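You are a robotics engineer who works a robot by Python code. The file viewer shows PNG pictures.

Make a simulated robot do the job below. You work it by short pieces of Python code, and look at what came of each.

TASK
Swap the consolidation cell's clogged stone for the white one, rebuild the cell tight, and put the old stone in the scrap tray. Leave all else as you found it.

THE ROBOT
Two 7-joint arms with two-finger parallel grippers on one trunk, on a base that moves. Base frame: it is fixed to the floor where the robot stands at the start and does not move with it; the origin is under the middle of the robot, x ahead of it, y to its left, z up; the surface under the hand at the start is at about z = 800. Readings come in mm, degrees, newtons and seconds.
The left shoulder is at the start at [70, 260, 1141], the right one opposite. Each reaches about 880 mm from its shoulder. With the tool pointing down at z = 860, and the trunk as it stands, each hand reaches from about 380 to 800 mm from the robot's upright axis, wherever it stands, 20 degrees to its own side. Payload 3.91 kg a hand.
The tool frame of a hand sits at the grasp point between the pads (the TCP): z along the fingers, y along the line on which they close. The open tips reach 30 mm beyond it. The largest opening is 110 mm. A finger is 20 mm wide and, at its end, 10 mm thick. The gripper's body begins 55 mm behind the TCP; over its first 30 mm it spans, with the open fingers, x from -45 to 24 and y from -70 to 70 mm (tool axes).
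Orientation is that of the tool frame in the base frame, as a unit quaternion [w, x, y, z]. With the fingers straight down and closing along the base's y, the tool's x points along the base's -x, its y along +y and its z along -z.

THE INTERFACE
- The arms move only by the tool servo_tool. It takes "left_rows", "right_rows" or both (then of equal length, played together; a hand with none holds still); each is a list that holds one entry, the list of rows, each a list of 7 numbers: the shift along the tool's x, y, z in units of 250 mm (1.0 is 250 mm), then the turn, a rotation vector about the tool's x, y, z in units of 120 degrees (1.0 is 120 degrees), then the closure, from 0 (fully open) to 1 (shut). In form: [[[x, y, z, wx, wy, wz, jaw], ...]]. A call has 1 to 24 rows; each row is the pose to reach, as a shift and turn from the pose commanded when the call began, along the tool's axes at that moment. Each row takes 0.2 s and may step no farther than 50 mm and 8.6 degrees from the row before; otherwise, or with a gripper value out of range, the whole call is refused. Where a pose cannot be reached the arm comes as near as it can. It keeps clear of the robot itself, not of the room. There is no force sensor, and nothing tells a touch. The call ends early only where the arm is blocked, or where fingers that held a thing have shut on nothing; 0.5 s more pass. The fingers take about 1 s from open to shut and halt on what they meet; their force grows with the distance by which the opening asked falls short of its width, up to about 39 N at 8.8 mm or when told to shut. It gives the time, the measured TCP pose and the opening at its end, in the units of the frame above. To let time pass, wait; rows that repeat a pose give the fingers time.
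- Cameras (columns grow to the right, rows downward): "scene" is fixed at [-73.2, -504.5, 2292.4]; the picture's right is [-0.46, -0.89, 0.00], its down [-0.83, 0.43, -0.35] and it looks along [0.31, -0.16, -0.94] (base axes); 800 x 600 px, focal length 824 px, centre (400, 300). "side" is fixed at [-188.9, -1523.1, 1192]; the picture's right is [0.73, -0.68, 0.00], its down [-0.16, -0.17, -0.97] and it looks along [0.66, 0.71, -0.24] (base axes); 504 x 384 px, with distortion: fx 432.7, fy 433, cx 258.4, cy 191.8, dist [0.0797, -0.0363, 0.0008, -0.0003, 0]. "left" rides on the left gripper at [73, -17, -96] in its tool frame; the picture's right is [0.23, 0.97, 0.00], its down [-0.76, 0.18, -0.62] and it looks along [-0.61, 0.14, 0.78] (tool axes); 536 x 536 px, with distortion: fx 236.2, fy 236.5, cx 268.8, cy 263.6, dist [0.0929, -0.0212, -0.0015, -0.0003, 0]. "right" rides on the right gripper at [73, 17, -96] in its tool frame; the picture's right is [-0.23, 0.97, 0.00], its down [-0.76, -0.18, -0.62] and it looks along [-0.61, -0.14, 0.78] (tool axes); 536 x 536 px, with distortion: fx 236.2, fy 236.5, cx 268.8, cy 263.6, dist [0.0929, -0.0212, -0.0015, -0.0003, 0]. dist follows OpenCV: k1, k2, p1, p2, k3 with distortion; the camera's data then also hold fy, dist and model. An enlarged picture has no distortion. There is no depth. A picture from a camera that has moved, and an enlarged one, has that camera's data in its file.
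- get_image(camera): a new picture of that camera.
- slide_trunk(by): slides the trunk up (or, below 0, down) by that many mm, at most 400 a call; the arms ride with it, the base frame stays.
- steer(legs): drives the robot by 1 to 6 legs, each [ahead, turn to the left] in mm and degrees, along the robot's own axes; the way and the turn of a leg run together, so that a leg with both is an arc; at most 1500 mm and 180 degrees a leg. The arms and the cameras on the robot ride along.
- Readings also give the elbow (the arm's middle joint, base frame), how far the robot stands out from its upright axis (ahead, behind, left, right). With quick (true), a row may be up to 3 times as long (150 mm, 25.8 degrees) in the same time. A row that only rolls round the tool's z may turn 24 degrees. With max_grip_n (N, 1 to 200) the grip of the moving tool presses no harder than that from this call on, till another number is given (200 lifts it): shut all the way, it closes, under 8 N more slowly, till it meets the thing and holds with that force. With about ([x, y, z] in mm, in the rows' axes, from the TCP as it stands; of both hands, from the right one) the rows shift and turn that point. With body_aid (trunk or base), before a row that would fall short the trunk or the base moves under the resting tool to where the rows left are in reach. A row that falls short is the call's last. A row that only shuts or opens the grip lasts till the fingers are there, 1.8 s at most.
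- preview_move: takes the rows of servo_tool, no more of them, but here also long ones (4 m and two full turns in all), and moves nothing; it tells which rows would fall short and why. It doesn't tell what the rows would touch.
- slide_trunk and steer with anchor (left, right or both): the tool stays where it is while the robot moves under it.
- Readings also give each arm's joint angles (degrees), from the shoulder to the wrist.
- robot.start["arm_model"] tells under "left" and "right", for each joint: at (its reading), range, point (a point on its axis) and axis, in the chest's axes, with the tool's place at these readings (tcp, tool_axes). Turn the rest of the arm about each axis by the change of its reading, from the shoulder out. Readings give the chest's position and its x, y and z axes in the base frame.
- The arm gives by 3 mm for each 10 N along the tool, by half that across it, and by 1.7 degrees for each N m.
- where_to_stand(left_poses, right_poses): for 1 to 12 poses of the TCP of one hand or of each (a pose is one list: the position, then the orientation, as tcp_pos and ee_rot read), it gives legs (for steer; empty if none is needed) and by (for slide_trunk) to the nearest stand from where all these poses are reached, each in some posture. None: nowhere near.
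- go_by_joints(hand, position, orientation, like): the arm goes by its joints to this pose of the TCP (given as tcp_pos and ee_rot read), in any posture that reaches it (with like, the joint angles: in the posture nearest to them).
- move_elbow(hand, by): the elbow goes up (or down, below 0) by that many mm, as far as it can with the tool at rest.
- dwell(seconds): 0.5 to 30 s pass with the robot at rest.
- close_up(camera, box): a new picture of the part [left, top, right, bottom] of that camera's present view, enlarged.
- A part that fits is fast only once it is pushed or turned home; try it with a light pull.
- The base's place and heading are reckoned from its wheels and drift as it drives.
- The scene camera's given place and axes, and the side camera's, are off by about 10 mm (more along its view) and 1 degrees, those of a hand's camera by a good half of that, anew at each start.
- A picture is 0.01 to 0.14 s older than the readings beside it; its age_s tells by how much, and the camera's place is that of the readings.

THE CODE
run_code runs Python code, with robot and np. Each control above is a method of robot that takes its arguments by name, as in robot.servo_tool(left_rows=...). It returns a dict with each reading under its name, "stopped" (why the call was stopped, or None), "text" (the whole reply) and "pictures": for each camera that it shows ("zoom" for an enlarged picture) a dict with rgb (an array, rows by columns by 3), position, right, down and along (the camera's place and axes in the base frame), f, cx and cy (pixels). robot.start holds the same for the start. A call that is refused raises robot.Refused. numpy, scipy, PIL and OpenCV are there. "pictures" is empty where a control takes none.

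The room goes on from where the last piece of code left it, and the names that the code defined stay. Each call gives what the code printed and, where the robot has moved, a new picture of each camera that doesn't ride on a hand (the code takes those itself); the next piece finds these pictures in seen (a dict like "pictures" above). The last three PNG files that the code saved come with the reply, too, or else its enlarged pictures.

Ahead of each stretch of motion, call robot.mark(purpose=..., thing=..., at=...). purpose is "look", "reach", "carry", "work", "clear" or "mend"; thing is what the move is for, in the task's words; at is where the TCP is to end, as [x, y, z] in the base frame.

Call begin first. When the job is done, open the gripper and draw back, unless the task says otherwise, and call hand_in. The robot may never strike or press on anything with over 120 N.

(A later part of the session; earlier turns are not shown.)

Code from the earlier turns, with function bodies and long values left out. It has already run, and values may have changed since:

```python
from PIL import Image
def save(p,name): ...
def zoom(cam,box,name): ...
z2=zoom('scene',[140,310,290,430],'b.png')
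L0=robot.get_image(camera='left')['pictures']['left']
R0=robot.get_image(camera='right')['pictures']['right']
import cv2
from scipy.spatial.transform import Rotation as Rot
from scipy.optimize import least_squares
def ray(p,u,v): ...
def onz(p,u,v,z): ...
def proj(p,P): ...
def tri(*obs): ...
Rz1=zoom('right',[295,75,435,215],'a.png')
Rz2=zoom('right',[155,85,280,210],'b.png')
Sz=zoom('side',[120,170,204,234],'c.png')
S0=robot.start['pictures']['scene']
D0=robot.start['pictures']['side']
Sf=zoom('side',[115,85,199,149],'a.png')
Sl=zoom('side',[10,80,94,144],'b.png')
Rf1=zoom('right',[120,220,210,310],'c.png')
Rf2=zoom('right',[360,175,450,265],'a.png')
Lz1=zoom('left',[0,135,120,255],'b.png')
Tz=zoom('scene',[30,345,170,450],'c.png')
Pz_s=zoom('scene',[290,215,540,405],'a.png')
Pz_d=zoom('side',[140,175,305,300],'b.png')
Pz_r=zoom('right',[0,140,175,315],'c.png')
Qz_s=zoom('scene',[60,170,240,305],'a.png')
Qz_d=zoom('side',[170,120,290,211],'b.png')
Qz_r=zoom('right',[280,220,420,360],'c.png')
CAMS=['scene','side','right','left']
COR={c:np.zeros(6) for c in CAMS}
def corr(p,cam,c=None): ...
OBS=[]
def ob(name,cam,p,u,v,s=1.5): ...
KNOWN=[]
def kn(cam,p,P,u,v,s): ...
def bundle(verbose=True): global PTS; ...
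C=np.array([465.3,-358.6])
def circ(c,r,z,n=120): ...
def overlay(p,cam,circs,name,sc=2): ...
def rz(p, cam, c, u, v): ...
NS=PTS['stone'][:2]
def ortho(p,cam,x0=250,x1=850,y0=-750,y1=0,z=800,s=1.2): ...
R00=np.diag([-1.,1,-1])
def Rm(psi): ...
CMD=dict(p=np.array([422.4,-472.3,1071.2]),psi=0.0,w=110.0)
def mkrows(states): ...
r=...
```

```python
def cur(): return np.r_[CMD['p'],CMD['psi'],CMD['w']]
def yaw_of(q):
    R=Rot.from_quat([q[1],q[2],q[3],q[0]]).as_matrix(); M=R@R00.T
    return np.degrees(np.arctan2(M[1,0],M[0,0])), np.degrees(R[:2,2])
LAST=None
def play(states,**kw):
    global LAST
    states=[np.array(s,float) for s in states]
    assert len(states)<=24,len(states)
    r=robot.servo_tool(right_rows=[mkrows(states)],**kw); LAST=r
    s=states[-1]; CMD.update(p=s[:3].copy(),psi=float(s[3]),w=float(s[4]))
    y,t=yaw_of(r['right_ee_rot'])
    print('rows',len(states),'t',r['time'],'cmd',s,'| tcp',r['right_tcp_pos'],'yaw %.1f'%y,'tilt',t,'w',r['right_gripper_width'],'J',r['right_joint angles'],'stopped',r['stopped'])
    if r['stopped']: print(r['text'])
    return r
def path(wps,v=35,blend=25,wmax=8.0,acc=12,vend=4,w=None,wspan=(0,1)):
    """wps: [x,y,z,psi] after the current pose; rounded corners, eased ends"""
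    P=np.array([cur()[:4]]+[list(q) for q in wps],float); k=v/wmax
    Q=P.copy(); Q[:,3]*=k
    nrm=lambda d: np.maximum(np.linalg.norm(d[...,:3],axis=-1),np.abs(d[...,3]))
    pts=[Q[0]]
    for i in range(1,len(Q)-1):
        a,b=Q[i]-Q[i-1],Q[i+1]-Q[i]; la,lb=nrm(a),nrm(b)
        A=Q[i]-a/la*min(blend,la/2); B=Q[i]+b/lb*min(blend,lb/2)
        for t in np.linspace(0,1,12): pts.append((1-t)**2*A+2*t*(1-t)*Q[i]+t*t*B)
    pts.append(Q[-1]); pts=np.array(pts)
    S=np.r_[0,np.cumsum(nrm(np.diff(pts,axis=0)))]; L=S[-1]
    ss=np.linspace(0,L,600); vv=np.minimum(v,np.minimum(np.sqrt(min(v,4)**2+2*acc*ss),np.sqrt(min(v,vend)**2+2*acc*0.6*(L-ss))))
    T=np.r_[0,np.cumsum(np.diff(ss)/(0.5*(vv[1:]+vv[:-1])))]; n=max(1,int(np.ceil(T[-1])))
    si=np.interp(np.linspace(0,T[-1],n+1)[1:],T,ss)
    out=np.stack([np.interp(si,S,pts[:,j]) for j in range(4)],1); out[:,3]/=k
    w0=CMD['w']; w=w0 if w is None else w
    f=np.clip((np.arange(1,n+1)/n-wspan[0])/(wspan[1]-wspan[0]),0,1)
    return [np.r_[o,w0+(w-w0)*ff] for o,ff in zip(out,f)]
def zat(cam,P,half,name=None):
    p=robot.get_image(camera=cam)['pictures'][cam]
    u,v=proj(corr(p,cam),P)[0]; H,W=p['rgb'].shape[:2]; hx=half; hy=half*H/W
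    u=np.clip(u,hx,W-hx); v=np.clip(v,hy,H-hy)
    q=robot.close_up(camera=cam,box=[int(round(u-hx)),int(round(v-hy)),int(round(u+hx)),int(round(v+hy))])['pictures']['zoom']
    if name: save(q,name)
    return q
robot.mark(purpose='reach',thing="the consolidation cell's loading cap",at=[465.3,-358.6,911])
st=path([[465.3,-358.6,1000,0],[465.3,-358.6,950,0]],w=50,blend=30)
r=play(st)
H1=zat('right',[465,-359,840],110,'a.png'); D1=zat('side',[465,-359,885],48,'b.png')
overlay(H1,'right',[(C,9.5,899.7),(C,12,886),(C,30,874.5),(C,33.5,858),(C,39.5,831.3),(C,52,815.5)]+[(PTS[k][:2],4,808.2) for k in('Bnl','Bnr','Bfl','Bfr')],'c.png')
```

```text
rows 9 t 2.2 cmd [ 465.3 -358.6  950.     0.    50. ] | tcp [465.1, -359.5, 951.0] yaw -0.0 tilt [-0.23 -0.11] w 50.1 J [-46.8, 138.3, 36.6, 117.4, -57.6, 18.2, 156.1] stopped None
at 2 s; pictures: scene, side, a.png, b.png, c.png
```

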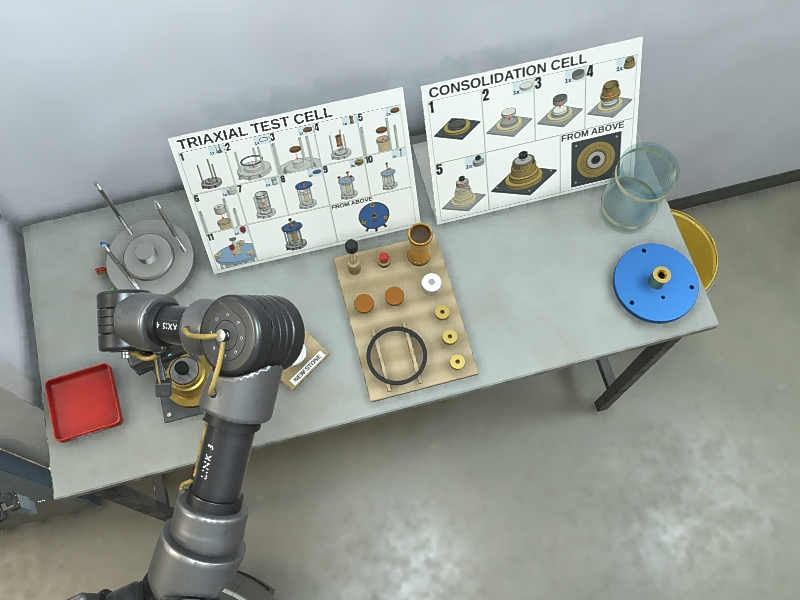

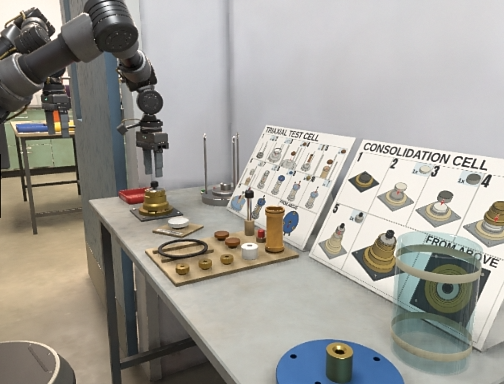

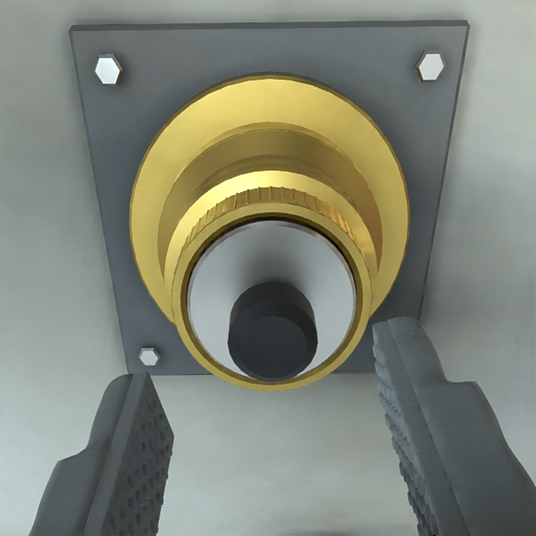

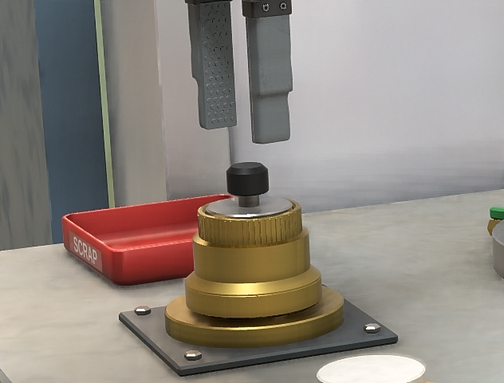

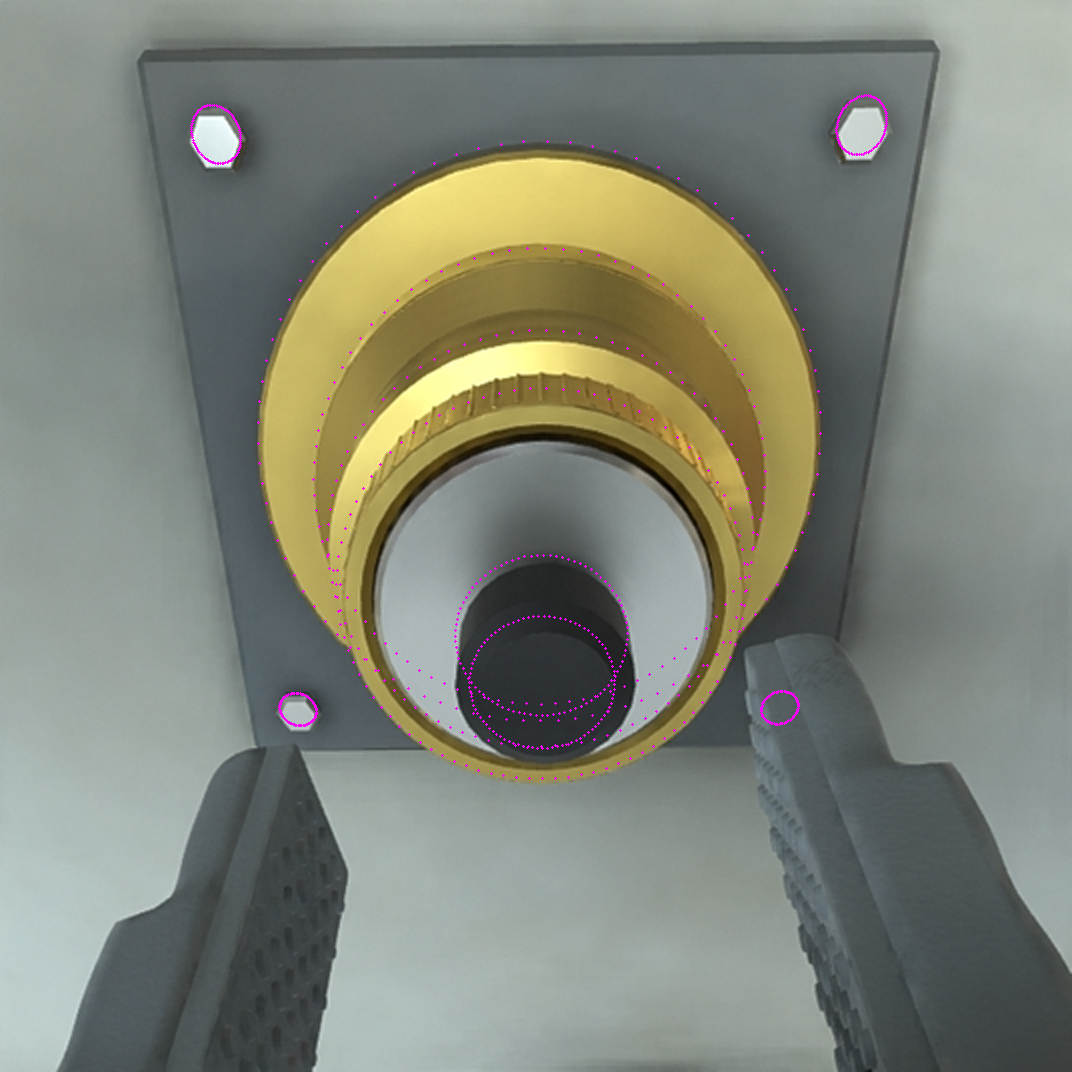

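```python
ob('Bnl','right',H1,430.5,66.5);ob('Bnr','right',H1,107.5,70);ob('Bfr','right',H1,148.5,356.5);ob('knob','right',H1,272.5,346,2)
T=np.array(LAST['right_tcp_pos'])
kn('side',D1,T+[0,-31,-30],271,141,3);kn('side',D1,T+[0,27,-30],218,127,3)
bundle()
C=np.mean([PTS[k][:2] for k in('Bnl','Bnr','Bfl','Bfr','knob')],0); print(C)
for nm,q in dict(A=[350,-455,850],D=[405,-228,850],B=[555,-490,835],Cc=[540,-595,870],tray=[515,-160,840],cell=[465,-359,855],ns=[426,-545,848]).items():
    print(nm,robot.preview_move(right_rows=[mkrows([[q[0],q[1],950,0,50],[*q,0,50],[*q,40,50]])])['text'][:250])
```

```text
scene [ 1.02 -7.94 -2.97  0.46  0.33  0.42] [6.1  7.1  5.71 0.26 0.24 0.18]
side [ 0.42  4.81  0.39 -0.16  0.22 -0.05] [4.1  4.53 6.   0.21 0.18 0.18]
right [-1.93 -2.76  6.88 -0.56 -0.04  0.04] [0.82 0.72 1.02 0.18 0.19 0.16]
left [-3.11  0.06  5.35  0.19 -0.26  0.25] [3.92 3.3  4.73 0.42 0.46 0.47]
Bfl [ 530.3  -318.68  808.71] [1.09 0.96 1.24]
Bfr [ 506.63 -422.06  808.74] [0.99 0.92 1.21]
Bnl [ 426.62 -295.59  808.7 ] [0.81 0.84 1.19]
Bnr [ 403.47 -398.62  808.7 ] [0.86 0.83 1.19]
blk [ 526.9  -724.31  926.03] [1.55 1.81 1.66]
d1 [ 449.37 -707.54  827.22] [1.58 1.7  1.57]
d2 [ 435.86 -766.07  827.22] [1.73 1.93 1.57]
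knob [ 466.54 -358.49  899.87] [0.89 0.77 1.37]
pc1 [ 232.37 -836.27  807.89] [2.31 2.23 1.96]
pc2 [ 278.18 -633.73  807.97] [1.65 1.5  1.95]
ped [ 727.28 -380.61  859.3 ] [1.89 1.35 2.15]
red [ 513.92 -783.22  838.5 ] [1.77 2.06 1.78]
rod1 [ 674.28 -337.88 1029.66] [1.52 1.2  1.55]
rod1b [ 674.36 -337.91  825.05] [1.54 1.18 2.18]
rod2 [ 710.15 -446.8  1029.64] [1.64 1.44 1.55]
rod3 [ 792.94 -367.78 1029.67] [1.96 1.57 1.57]
sc1 [ 489.56 -574.61  806.25] [1.37 1.28 1.62]
sc2 [ 397.45 -606.78  806.26] [1.48 1.36 1.62]
stone [ 426.78 -544.65  827.86] [1.42 1.29 1.56]
wh [ 424.42 -840.11  838.52] [1.91 2.22 1.7 ]
rms 0.4143307143558677
[ 466.71 -358.69]
A every row is in reach
D right hand would fall short: row 1, 2, 3 (row 1: joint 1, 7 at its end (1 is at the shoulder); short by 61.0 mm and 0.0 degrees; another posture of the arm reaches the last pose; with body_aid the robot looks for a place from which the rows are in re
B every row is in reach
Cc every row is in reach
tray right hand would fall short: row 1, 2, 3 (row 1: joint 1, 2 at its end (1 is at the shoulder); short by 82.0 mm and 0.0 degrees; another posture of the arm reaches the last pose; with body_aid the robot looks for a place from which the rows are in re
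cell every row is in reach
ns every row is in reach
at 2 s; pictures: scene, side
```

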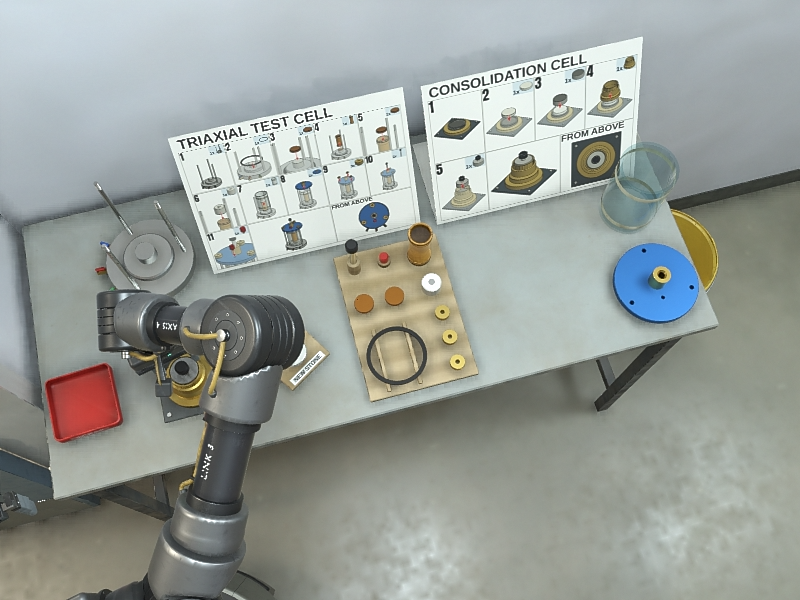

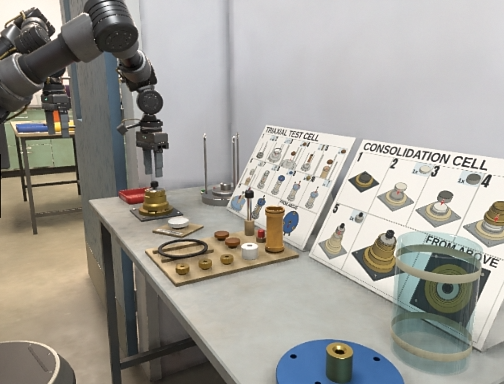

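```python
Lc=corr(L0,'left'); Sc=corr(S0,'scene'); Dc=corr(D0,'side')
for uv in [(278,165),(287,165),(448,248),(536,305),(250,157),(275,170)]: print('floor',uv,onz(Lc,*uv,0))
for uv in [(243,184),(0,68),(192,318)]: print('bench',uv,onz(Lc,*uv,800))
for uv in [(289,332),(305,335),(203,320)]: print('hi',uv,onz(Lc,*uv,0),onz(Lc,*uv,400),onz(Lc,*uv,800))
zoom('left',[180,120,400,340],'a.png'); zoom('scene',[0,330,300,560],'b.png'); zoom('side',[0,0,300,300],'c.png')
for uv in [(88,205),(435,103),(515,437),(145,548)]: print('tray',onz(corr(Tz,'scene'),*uv,826))
print(LAST['text'])
```

```text
floor (278, 165) [557.52  70.44   0.  ]
floor (287, 165) [548.51 110.75   0.  ]
floor (448, 248) [ 796.71 1119.88    0.  ]
floor (536, 305) [1081.23 1956.56    0.  ]
floor (250, 157) [553.11 -60.48   0.  ]
floor (275, 170) [581.64  62.2    0.  ]
bench (243, 184) [376.  -53.4 800. ]
bench (0, 68) [ 317.38 -320.9   800.  ]
bench (192, 318) [ 700.89 -117.24  800.  ]
hi (289, 332) [1768.3   467.07    0.  ] [1236.19  288.18  400.  ] [704.08 109.29 800.  ]
hi (305, 335) [1776.68  602.44    0.  ] [1241.64  376.25  400.  ] [706.6  150.05 800.  ]
hi (203, 320) [1764.73 -205.19    0.  ] [1233.87 -149.16  400.  ] [703.   -93.13 800.  ]
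tray [ 585.75 -120.02  826.  ]
tray [ 566.08 -230.86  826.  ]
tray [ 450.76 -214.39  826.  ]
tray [471.49 -99.14 826.  ]
time: 2.2
left_tcp_pos: [316.3, -27.2, 1051.9]
left_ee_rot: [0.0, 0.0, 1.0, 0.0]
left_gripper_width: 110.1
left_joint angles: [129.6, -3.0, -91.8, 120.8, -64.0, 31.2, -139.5]
left_elbow: [358.0, 211.5, 1380.9]
right_tcp_pos: [465.1, -359.5, 951.0]
right_ee_rot: [-0.002, 0.0, 1.0, -0.001]
right_gripper_width: 50.1
right_joint angles: [-46.8, 138.3, 36.6, 117.4, -57.6, 18.2, 156.1]
right_elbow: [303.8, -497.0, 1326.0]
right joints allow a turn about the tool's z of: [10.0, -330.0]
trunk travel left (down, up): [-651.0, 289.0]
robot x, y, heading: [2.4, -0.0, 0.2]
stands out: [516.0, 284.0, 323.0, 580.0]
chest position: [-0.3, -0.9, 1140.8]
chest axes: [[1.0, 0.0, -0.0003], [0.0, 1.0, 0.0002], [0.0003, -0.0002, 1.0]]
at 2 s; pictures: a.png, b.png, c.png
```

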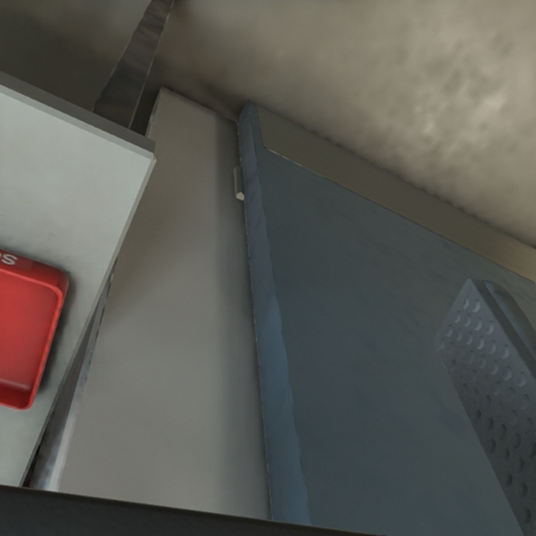

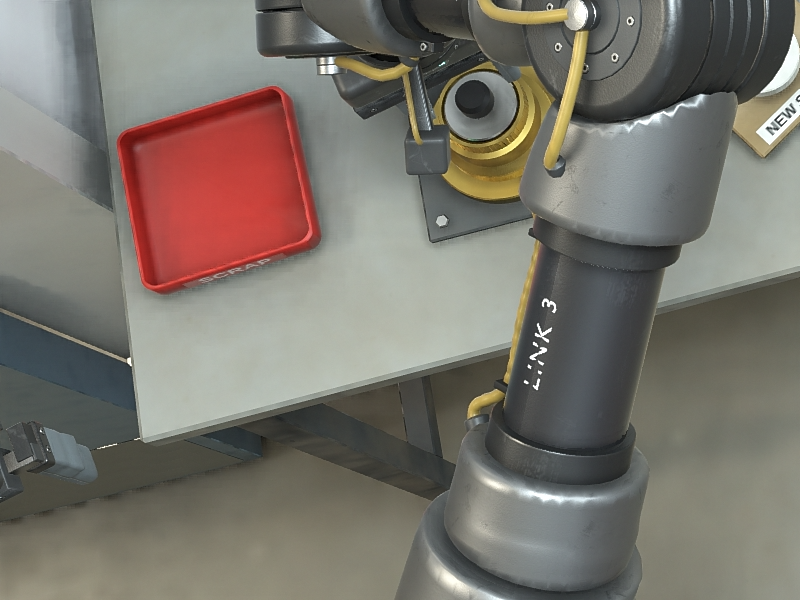

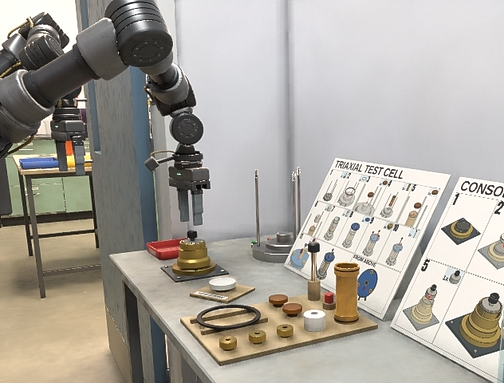

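```python
def rotxy(q,th):
    a=np.radians(-th); c,s=np.cos(a),np.sin(a); return [c*q[0]-s*q[1],s*q[0]+c*q[1],q[2],q[3]-th,50]
for th in (10,13,16):
    for nm,q in dict(A=[350,-455,850],B=[555,-490,835],Cc=[540,-595,870],tray=[517,-168,838],cell=[466,-359,855],ns=[426,-545,848]).items():
        t=robot.preview_move(right_rows=[mkrows([rotxy([466,-359,950,10],th),rotxy([q[0],q[1],950,20],th),rotxy([*q,20],th)])])['text']
        print(th,nm,t[:140])
```

```text
10 A every row is in reach
10 B every row is in reach
10 Cc every row is in reach
10 tray right hand would fall short: row 3 (row 3: joint 1, 2 at its end (1 is at the shoulder); short by 51.0 mm and 0.0 degrees; another posture o
10 cell every row is in reach
10 ns every row is in reach
13 A every row is in reach
13 B every row is in reach
13 Cc every row is in reach
13 tray right hand would fall short: row 3 (row 3: joint 1, 2 at its end (1 is at the shoulder); short by 8.0 mm and 0.0 degrees; another posture of
13 cell every row is in reach
13 ns every row is in reach
16 A every row is in reach
16 B every row is in reach
16 Cc every row is in reach
16 tray every row is in reach
16 cell every row is in reach
16 ns every row is in reach
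at 2 s; pictures: scene, side
```

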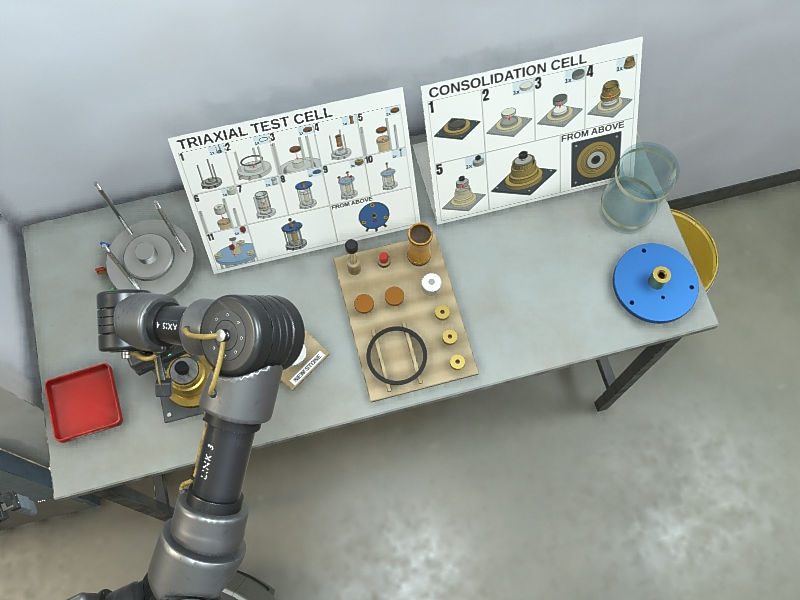

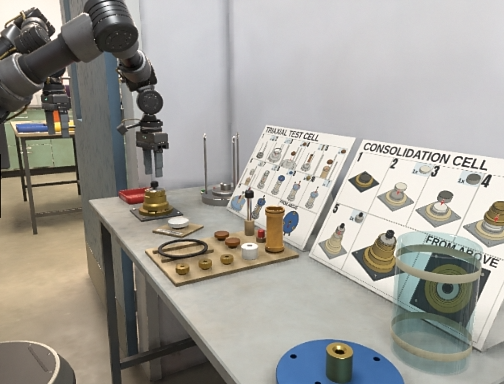

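```python
ok=all('every row' in robot.preview_move(right_rows=[mkrows([rotxy([466,-359,950,10],18),rotxy([q[0],q[1],950,20],18),rotxy([*q,20],18)])])['text'] for q in [[350,-455,850],[555,-490,835],[540,-595,870],[517,-168,838],[466,-359,855],[426,-545,848]])
print(ok)
if ok:
    robot.mark(purpose='reach',thing="the consolidation cell's loading cap",at=[466.7,-358.7,911])
    r=robot.steer(legs=[[0,18]],anchor='right'); print(r['text']); LAST=r
    H2=zat('right',[465,-359,840],110,'a.png'); D2=zat('side',[465,-359,885],48,'b.png')
    CELL=lambda C:[(C,9.5,899.9),(C,12,886),(C,30,874.5),(C,33.5,858),(C,39.5,831.3),(C,52,815.5)]
    overlay(H2,'right',CELL(C)+[(PTS[k][:2],4,808.7) for k in('Bnl','Bnr','Bfl','Bfr')],'c.png')
```

```text
True
time: 5.7
left_tcp_pos: [307.9, 73.6, 1051.7]
left_ee_rot: [-0.002, -0.159, 0.987, 0.0]
left_gripper_width: 110.1
left_joint angles: [129.5, -2.9, -91.6, 120.7, -64.2, 31.4, -139.5]
left_elbow: [275.3, 308.2, 1377.7]
right_tcp_pos: [464.8, -358.7, 950.0]
right_ee_rot: [0.0, -0.002, 1.0, 0.002]
right_gripper_width: 50.1
right_joint angles: [-17.5, 107.7, 19.4, 131.6, -79.2, 13.3, 156.3]
right_elbow: [320.6, -543.0, 1249.2]
trunk travel left (down, up): [-650.0, 290.0]
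robot x, y, heading: [0.8, -2.2, 18.0]
stands out: [443.0, 284.0, 323.0, 698.0]
chest position: [-0.0, -0.3, 1141.1]
chest axes: [[0.9505, 0.3107, 0.0001], [-0.3107, 0.9505, 0.0003], [0.0, -0.0003, 1.0]]
at 6 s; pictures: scene, side, a.png, b.png, c.png
```

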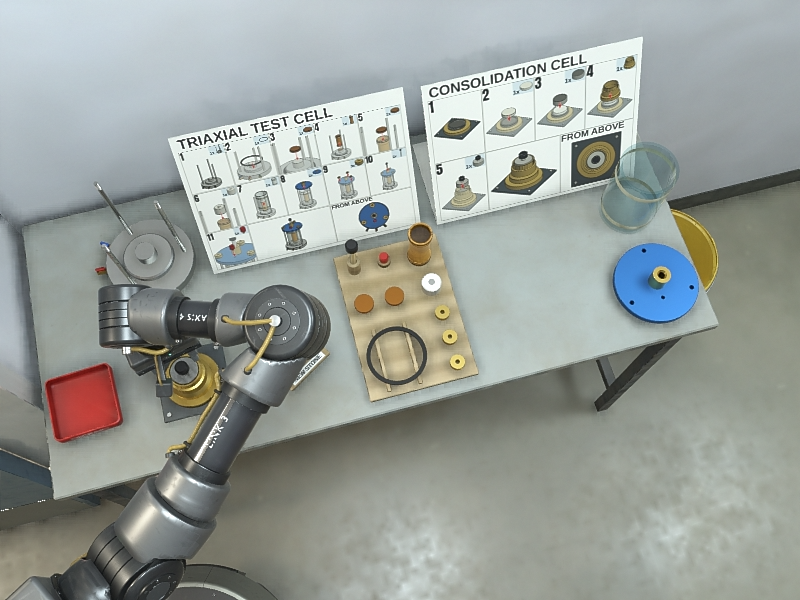

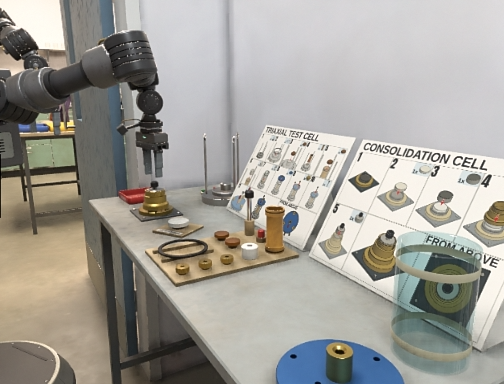

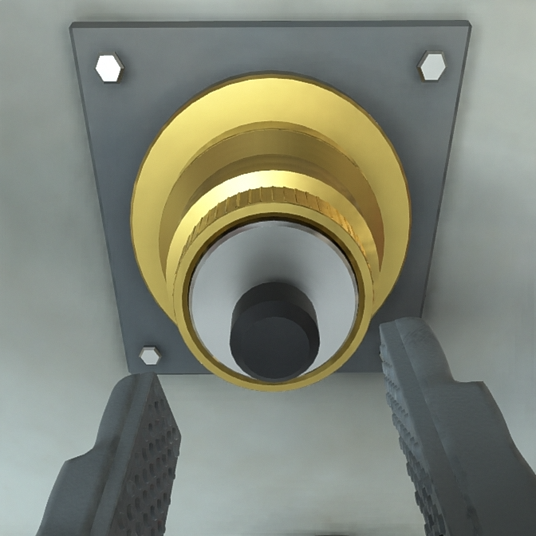

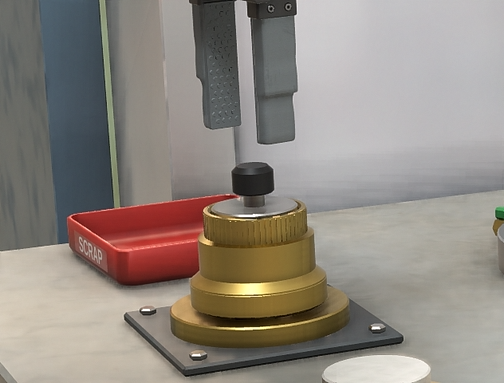

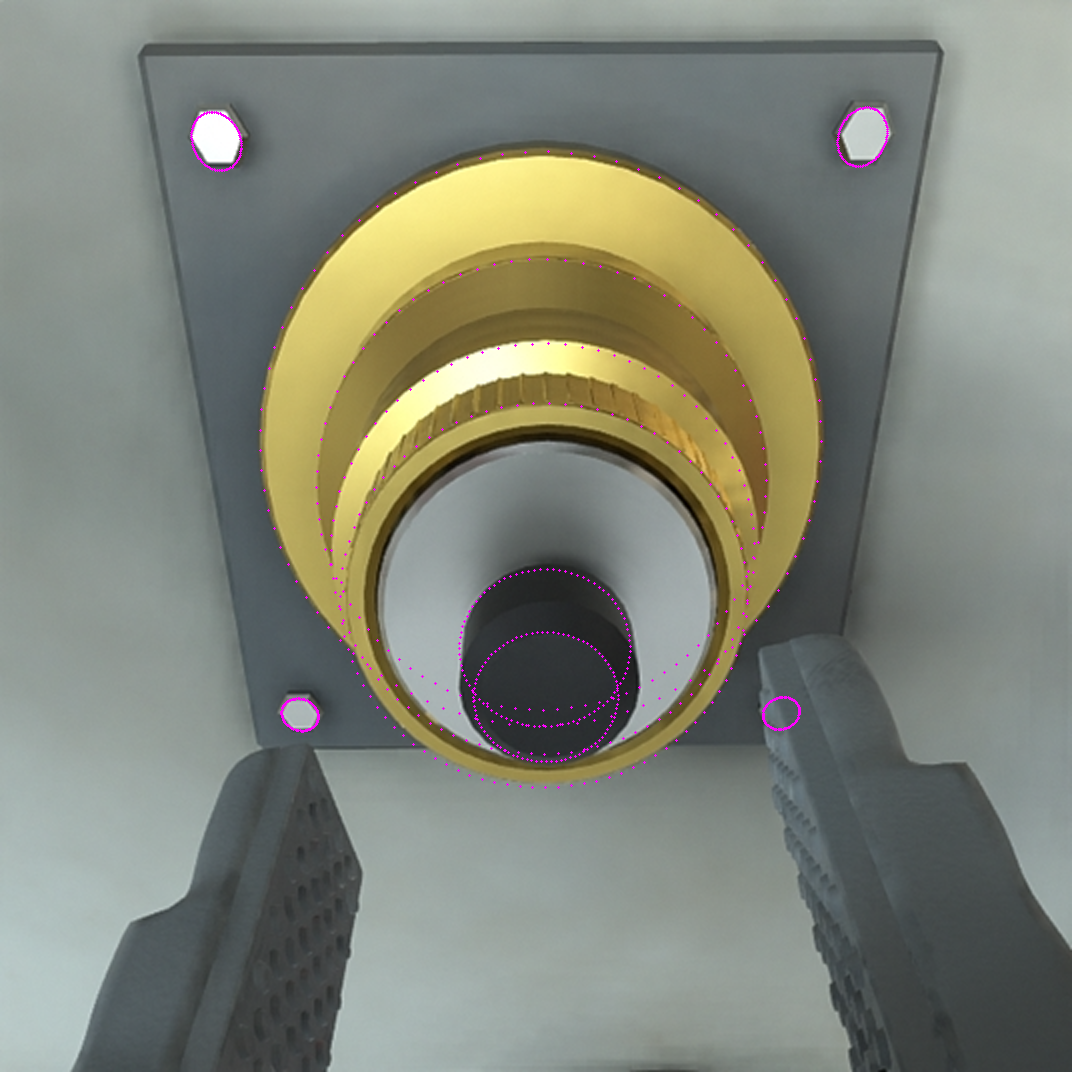

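```python
C=np.array([466.4,-358.5])
st=path([[*C,912,0]],v=20)
st.append(np.r_[st[-1][:4],14])
r=play(st)
H3=zat('right',[*C,860],110,'a.png'); D3=zat('side',[*C,870],42,'b.png')
overlay(H3,'right',CELL(C)+[(PTS[k][:2],4,808.7) for k in('Bnl','Bnr','Bfl','Bfr')],'c.png')
```

```text
rows 5 t 7.5 cmd [ 466.4 -358.5  912.     0.    14. ] | tcp [465.9, -354.8, 913.3] yaw 0.1 tilt [-0.11  0.11] w 23.4 J [-21.9, 110.8, 11.8, 131.0, -68.7, 7.3, 156.3] stopped None
at 8 s; pictures: scene, side, a.png, b.png, c.png
```

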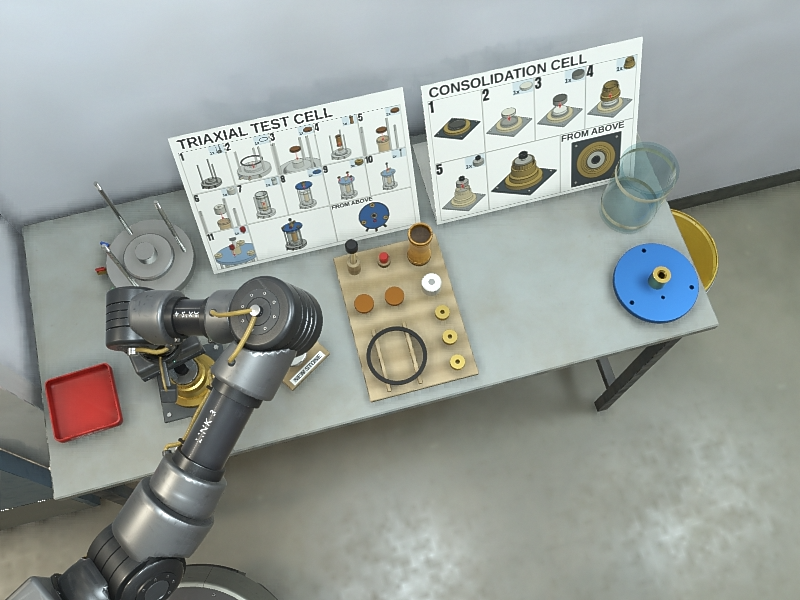

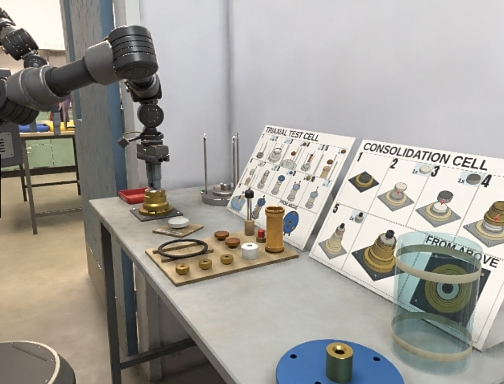

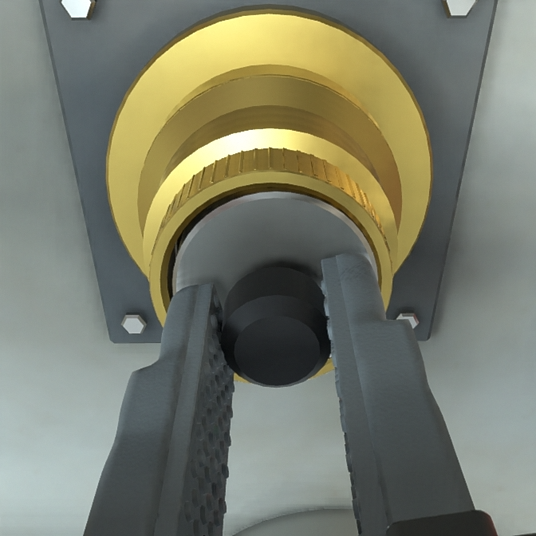

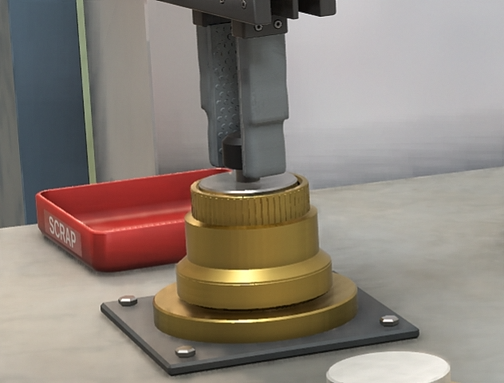

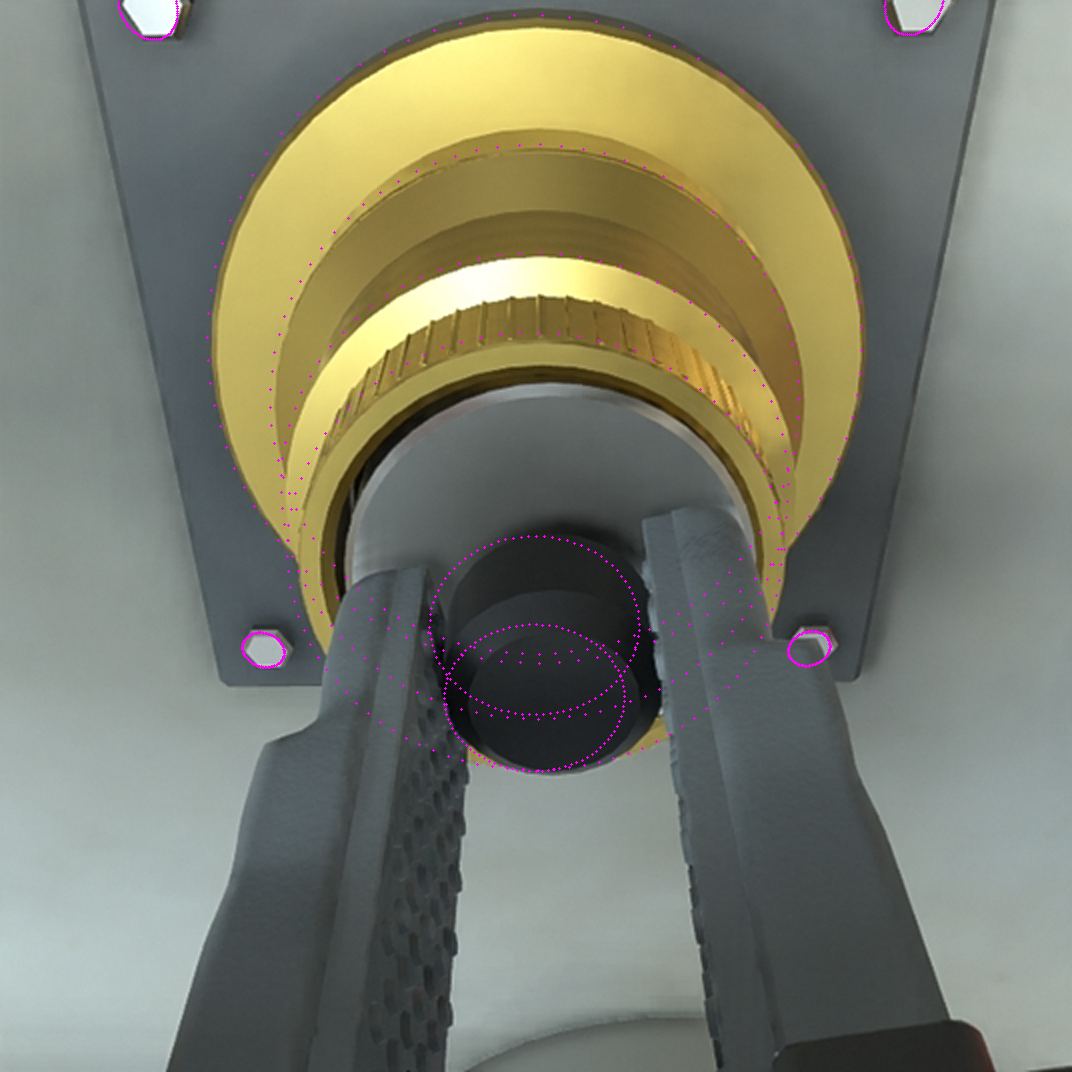

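```python
def tool_of(r):
    q=r['right_ee_rot']; return np.array(r['right_tcp_pos']),Rot.from_quat([q[1],q[2],q[3],q[0]]).as_matrix()
g=robot.get_image(camera='right'); print(g['text'])
T,R=tool_of(LAST); w=LAST['right_gripper_width']
print(proj(corr(H3,'right'),[T+R@[10,s*w/2,30] for s in(-1,1)]))
T2=np.array([464.8,-358.7,950.0]);R2=Rot.from_quat([-0.002,1,0.002,0]).as_matrix()
print(proj(corr(H2,'right'),[T2+R2@[x,s*25,30] for x in (10,-10) for s in(-1,1)]))
print(R.T@(H3['position']-T),R2.T@(H2['position']-T2))
H3b=zat('right',[*C,885],50,'a.png')
print(proj(corr(H3b,'right'),[T+R@[10,s*w/2,30] for s in(-1,1)]))
AM=robot.start['arm_model']['right']
def fk(J,r):
    Rr=np.eye(3); t=np.zeros(3)
    for j,a0,pt,ax in zip(J,AM['at'],AM['point'],AM['axis']):
        Ri=Rot.from_rotvec(np.radians(j-a0)*np.array(ax)/np.linalg.norm(ax)).as_matrix(); ti=np.array(pt)-Ri@pt
        t=Rr@ti+t; Rr=Rr@Ri
    A=np.array(r['chest axes']).T
    return np.array(r['chest position'])+A@(Rr@AM['tcp']+t)
print(fk(LAST['right_joint angles'],LAST))
```

```text
taken
[[221.54 276.14]
 [324.7  254.49]]
[[156.38 368.62]
 [373.71 322.83]
 [183.81 436.39]
 [383.5  398.09]]
[ 72.16  15.63 -94.42] [ 72.93  17.87 -94.93]
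[[167.93 185.42]
 [390.86 138.65]]
[ 466.41 -354.96  913.49]
at 8 s; pictures: a.png
```

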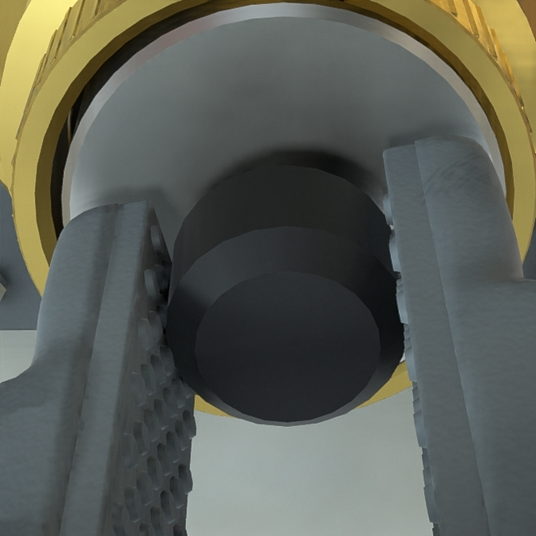

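```python
Rc0=np.stack([R0['right'],R0['down'],R0['along']],1); U,_,Vt=np.linalg.svd(Rc0); Rc0=U@Vt
MP=R00.T@(R0['position']-np.array([422.4,-472.3,1071.2])); MR=R00.T@Rc0
def atpose(p,T=None,psi=None,Rt=None):
    T=CMD['p'] if T is None else np.array(T,float); Rt=Rm(CMD['psi'] if psi is None else psi) if Rt is None else Rt
    q=dict(p); q['position']=T+Rt@MP; A=Rt@MR; q['right'],q['down'],q['along']=A[:,0],A[:,1],A[:,2]; return q
print(H3['position'],H3b['position'])
for p,w,obs in [(H3b,23.4,[(150,201),(384,149)]),(H2,50.1,[(155,373),(379,324),(181,436)]),(Rf1,110,[(315,107),(401,262)]),(Rf2,110,[(90,123),(82,313)])]:
    q=corr(atpose(p,[0,0,0],Rt=np.eye(3)),'right'); print(proj(q,[[x,s*w/2,30] for x in(10,-10) for s in(-1,1)]).ravel(),obs)
from scipy.ndimage import map_coordinates,gaussian_filter
def findbolts(q,zb=808.7):
    im=np.asarray(q['rgb']).astype(float); g=im.min(2); out={}
    for k in('Bnl','Bnr','Bfl','Bfr'):
        uv=proj(q,circ(PTS[k][:2],7,zb)); 
        if uv.min()<0 or uv.max()>g.shape[0]-1: continue
        m=np.zeros(g.shape,np.uint8); cv2.fillPoly(m,[uv.astype(np.int32)],1); vals=g[m>0]
        lo,hi=np.percentile(vals,30),np.percentile(vals,92)
        if hi-lo<35: continue
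        b=(g>lo+0.7*(hi-lo))&(m>0); fr=b.sum()/m.sum()
        if not 0.2<fr<0.36: continue
        yy,xx=np.nonzero(b); out[k]=(xx.mean(),yy.mean())
    return out
for p,T in [(H1,[465.3,-358.6,950]),(H2,[465.3,-358.6,950]),(H3,CMD['p'])]:
    q=corr(atpose(p,T,0),'right'); b=findbolts(q)
    print({k:onz(q,*uv,808.7)[:2]-PTS[k][:2] for k,uv in b.items()})
q=corr(atpose(H3b),'right'); print('knob top',onz(q,288,346,899.9))
```

```text
[ 393.9 -339.5 1007.9] [ 393.9 -339.5 1007.9]
[154.1  194.42 375.15 147.93 204.09 345.79 407.18 306.92] [(150, 201), (384, 149)]
[157.03 369.09 375.45 323.14 184.46 437.01 385.11 398.6 ] [(155, 373), (379, 324), (181, 436)]
[ 319.49  103.07 1485.06 -142.08  407.62  258.06 1477.87   53.18] [(315, 107), (401, 262)]
[-1099.7    368.18    83.     119.42 -1010.28   525.44    75.71   317.56] [(90, 123), (82, 313)]
{'Bnl': array([0.61, 1.55]), 'Bnr': array([0.68, 1.51]), 'Bfr': array([0.96, 1.58])}
{'Bnl': array([ 0.27, -0.11]), 'Bnr': array([-0.34, -0.25]), 'Bfr': array([-0.11, -0.79])}
{'Bfr': array([-0.53, -1.58])}
knob top [ 465.91 -358.21  899.9 ]
at 8 s; pictures: none, as the robot has not moved
```

```python
PD=np.array([402,-236.]); PA=np.array([350,-455.])
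def prev(wps): return robot.preview_move(right_rows=[mkrows([list(q)+[CMD['w']] for q in wps])])['text']
t=prev([[466.4,-359.5,955,0],[*PD,955,25],[*PD,852,25]]); print(t)
if 'every row' in t:
    robot.mark(purpose='carry',thing="the consolidation cell's loading cap",at=[*PD,855])
    st=path([[466.4,-359.8,918,0],[466.4,-359.8,968,0],[*PD,960,25],[*PD,878,25]],blend=22,v=32,acc=10)
    r=play(st)
    D4=zat('side',[*PD,850],42,'b.png'); H4=zat('right',[*PD,830],130,'a.png'); S4=zat('scene',[*C,850],60,'c.png')
```

```text
right hand would fall short: row 2, 3 (row 2: joint 4 at its end (1 is at the shoulder); short by 54.0 mm and 9.0 degrees; the last pose is in reach with the trunk moved by 50.0 mm; with body_aid the robot looks for a place from which the rows are in reach)
at 8 s; pictures: scene, side
```

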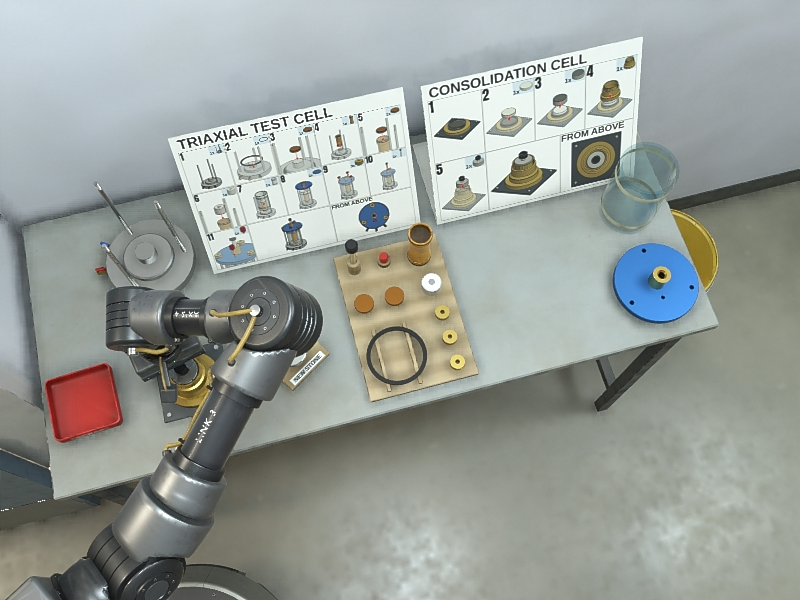

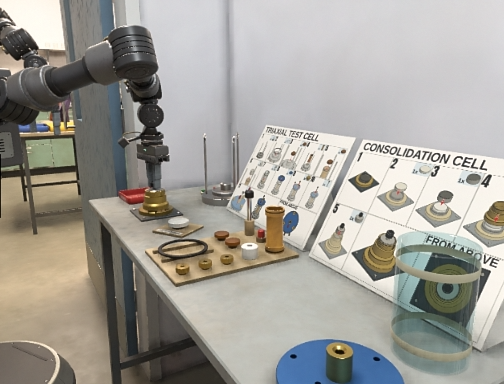

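```python
t=prev([[466.4,-359.5,965,0],[*PA,958,0],[*PA,852,0]]); print(t)
print(prev([[466.4,-359.5,900,20],[517,-168,900,30],[517,-168,838,30]]))
if 'every row' in t:
    robot.mark(purpose='carry',thing="the consolidation cell's loading cap",at=[*PA,855])
    st=path([[466.4,-359.8,918,0],[466.4,-359.8,968,0],[*PA,955,0],[*PA,878,0]],blend=22,v=32,acc=10)
    r=play(st)
    D4=zat('side',[*PA,850],42,'b.png'); H4=zat('right',[*PA,830],130,'a.png'); S4=zat('scene',[*C,850],60,'c.png')
```

```text
every row is in reach
every row is in reach
rows 12 t 10.5 cmd [ 350. -455.  878.    0.   14.] | tcp [349.5, -453.2, 877.7] yaw 0.1 tilt [-0.11  0.11] w 23.3 J [32.7, 116.1, -59.5, 138.2, -58.2, -1.7, 136.0] stopped None
at 10 s; pictures: scene, side, b.png, a.png, c.png
```

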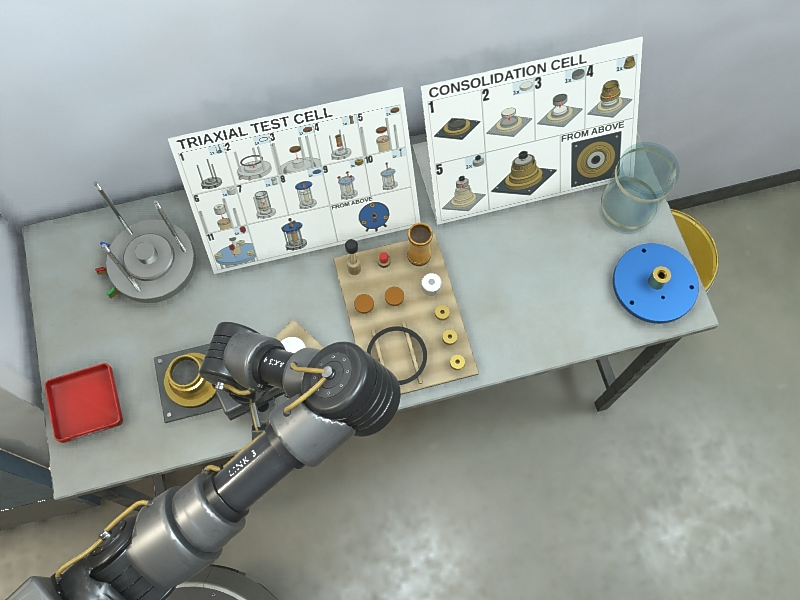

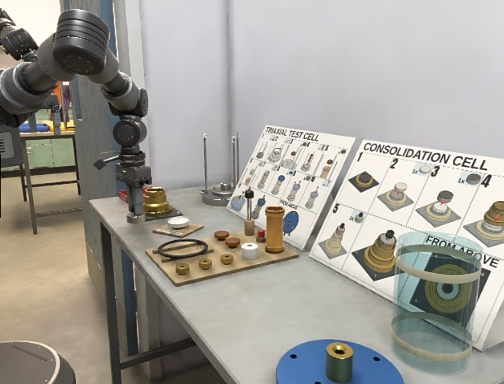

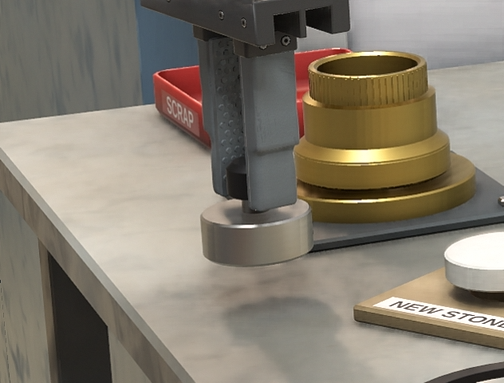

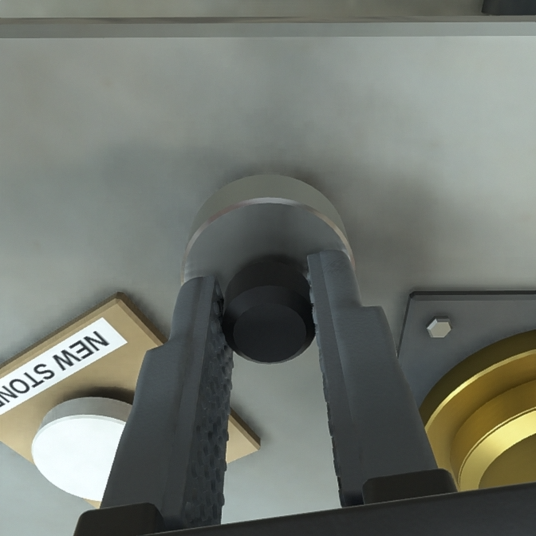

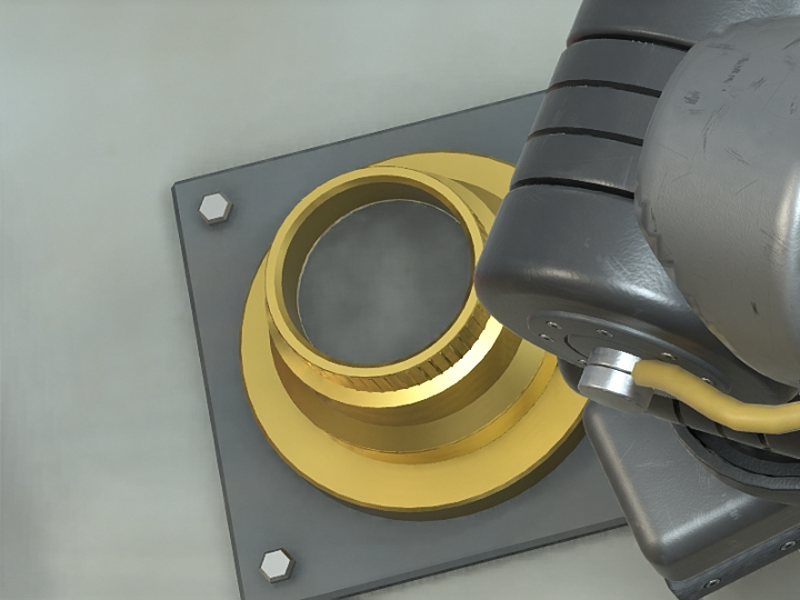

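```python
for n,uv in dict(tL=(201,216),tR=(311,210),bL=(203,251),bR=(313,245)).items(): print(n,rz(D4,'side',PA,*uv))
overlay(D4,'side',[(PA,25,842),(PA,25,824),(PA,25,800)],'a.png')
# bench height from the foot of the plate and board
print(tri((corr(Sz,'side'),130,309),(corr(Rz1,'right'),86,61)), tri((corr(D4,'side'),354,320),(corr(Rz2,'right'),301,36)))
```

```text
tL (23.6, 841.2)
tR (25.3, 840.0)
bL (23.8, 824.4)
bR (25.2, 823.0)
(array([ 390.35, -406.53,  799.72]), [0.8, 0.8]) (array([ 364.85, -514.59,  800.17]), [0.0, 0.0])
at 10 s; pictures: a.png
```

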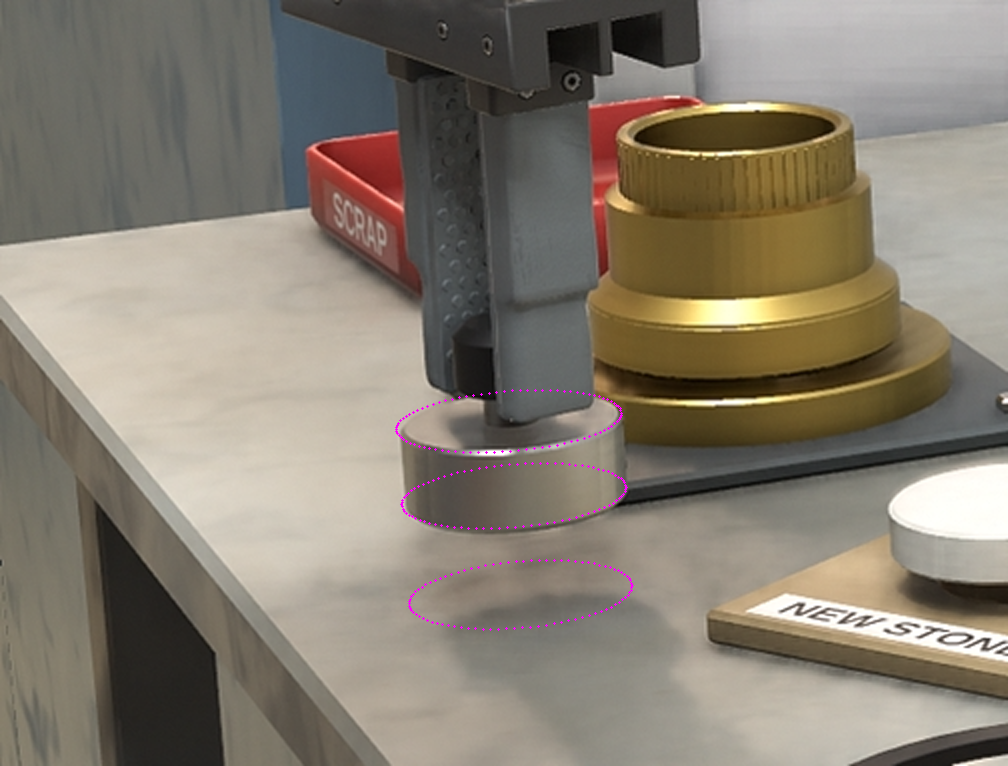

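```python
st=path([[*PA,854.3,0]],v=14,vend=2); st.append(np.r_[st[-1][:4],44])
r=play(st); CAPZ=854.3
H5=zat('right',[*PA,830],110,'c.png'); H5c=corr(atpose(H5),'right')
robot.mark(purpose='reach',thing="the consolidation cell's brass collar",at=[*C,893])
st=path([[*PA,925,0],[*C,935,-8],[*C,915,-8]],blend=35,v=35,w=82,wspan=(0.1,0.7))
r=play(st)
def cellview(name='a.png',z=845,half=125,extra=None):
    p=zat('right',[*C,z],half); q=atpose(p); qc=corr(q,'right'); b=findbolts(qc)
    print('bolt offsets',{k:onz(qc,*uv,808.7)[:2]-PTS[k][:2] for k,uv in b.items()})
    overlay(q,'right',(extra or [])+[(C,52,815.5)]+[(PTS[k][:2],4,808.7) for k in('Bnl','Bnr','Bfl','Bfr')],name)
    return q
H6=cellview(extra=[(C,30,874.5),(C,33.5,858)]); D6=zat('side',[*C,860],42,'b.png')
```

```text
rows 4 t 11.9 cmd [ 350.  -455.   854.3    0.    44. ] | tcp [349.5, -453.1, 855.0] yaw 0.1 tilt [-0.11  0.11] w 44.0 J [32.2, 113.3, -63.2, 136.7, -56.0, -5.5, 134.8] stopped None
rows 10 t 14.2 cmd [ 466.4 -358.5  915.    -8.    82. ] | tcp [466.0, -357.9, 917.2] yaw -7.7 tilt [-0.22  0.13] w 81.5 J [-19.6, 115.7, 5.0, 130.9, -62.1, 8.3, 164.3] stopped None
bolt offsets {'Bnr': array([-0.78, -0.1 ]), 'Bfl': array([-1.37, -1.58]), 'Bfr': array([-1.26, -0.82])}
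at 14 s; pictures: scene, side, c.png, a.png, b.png
```

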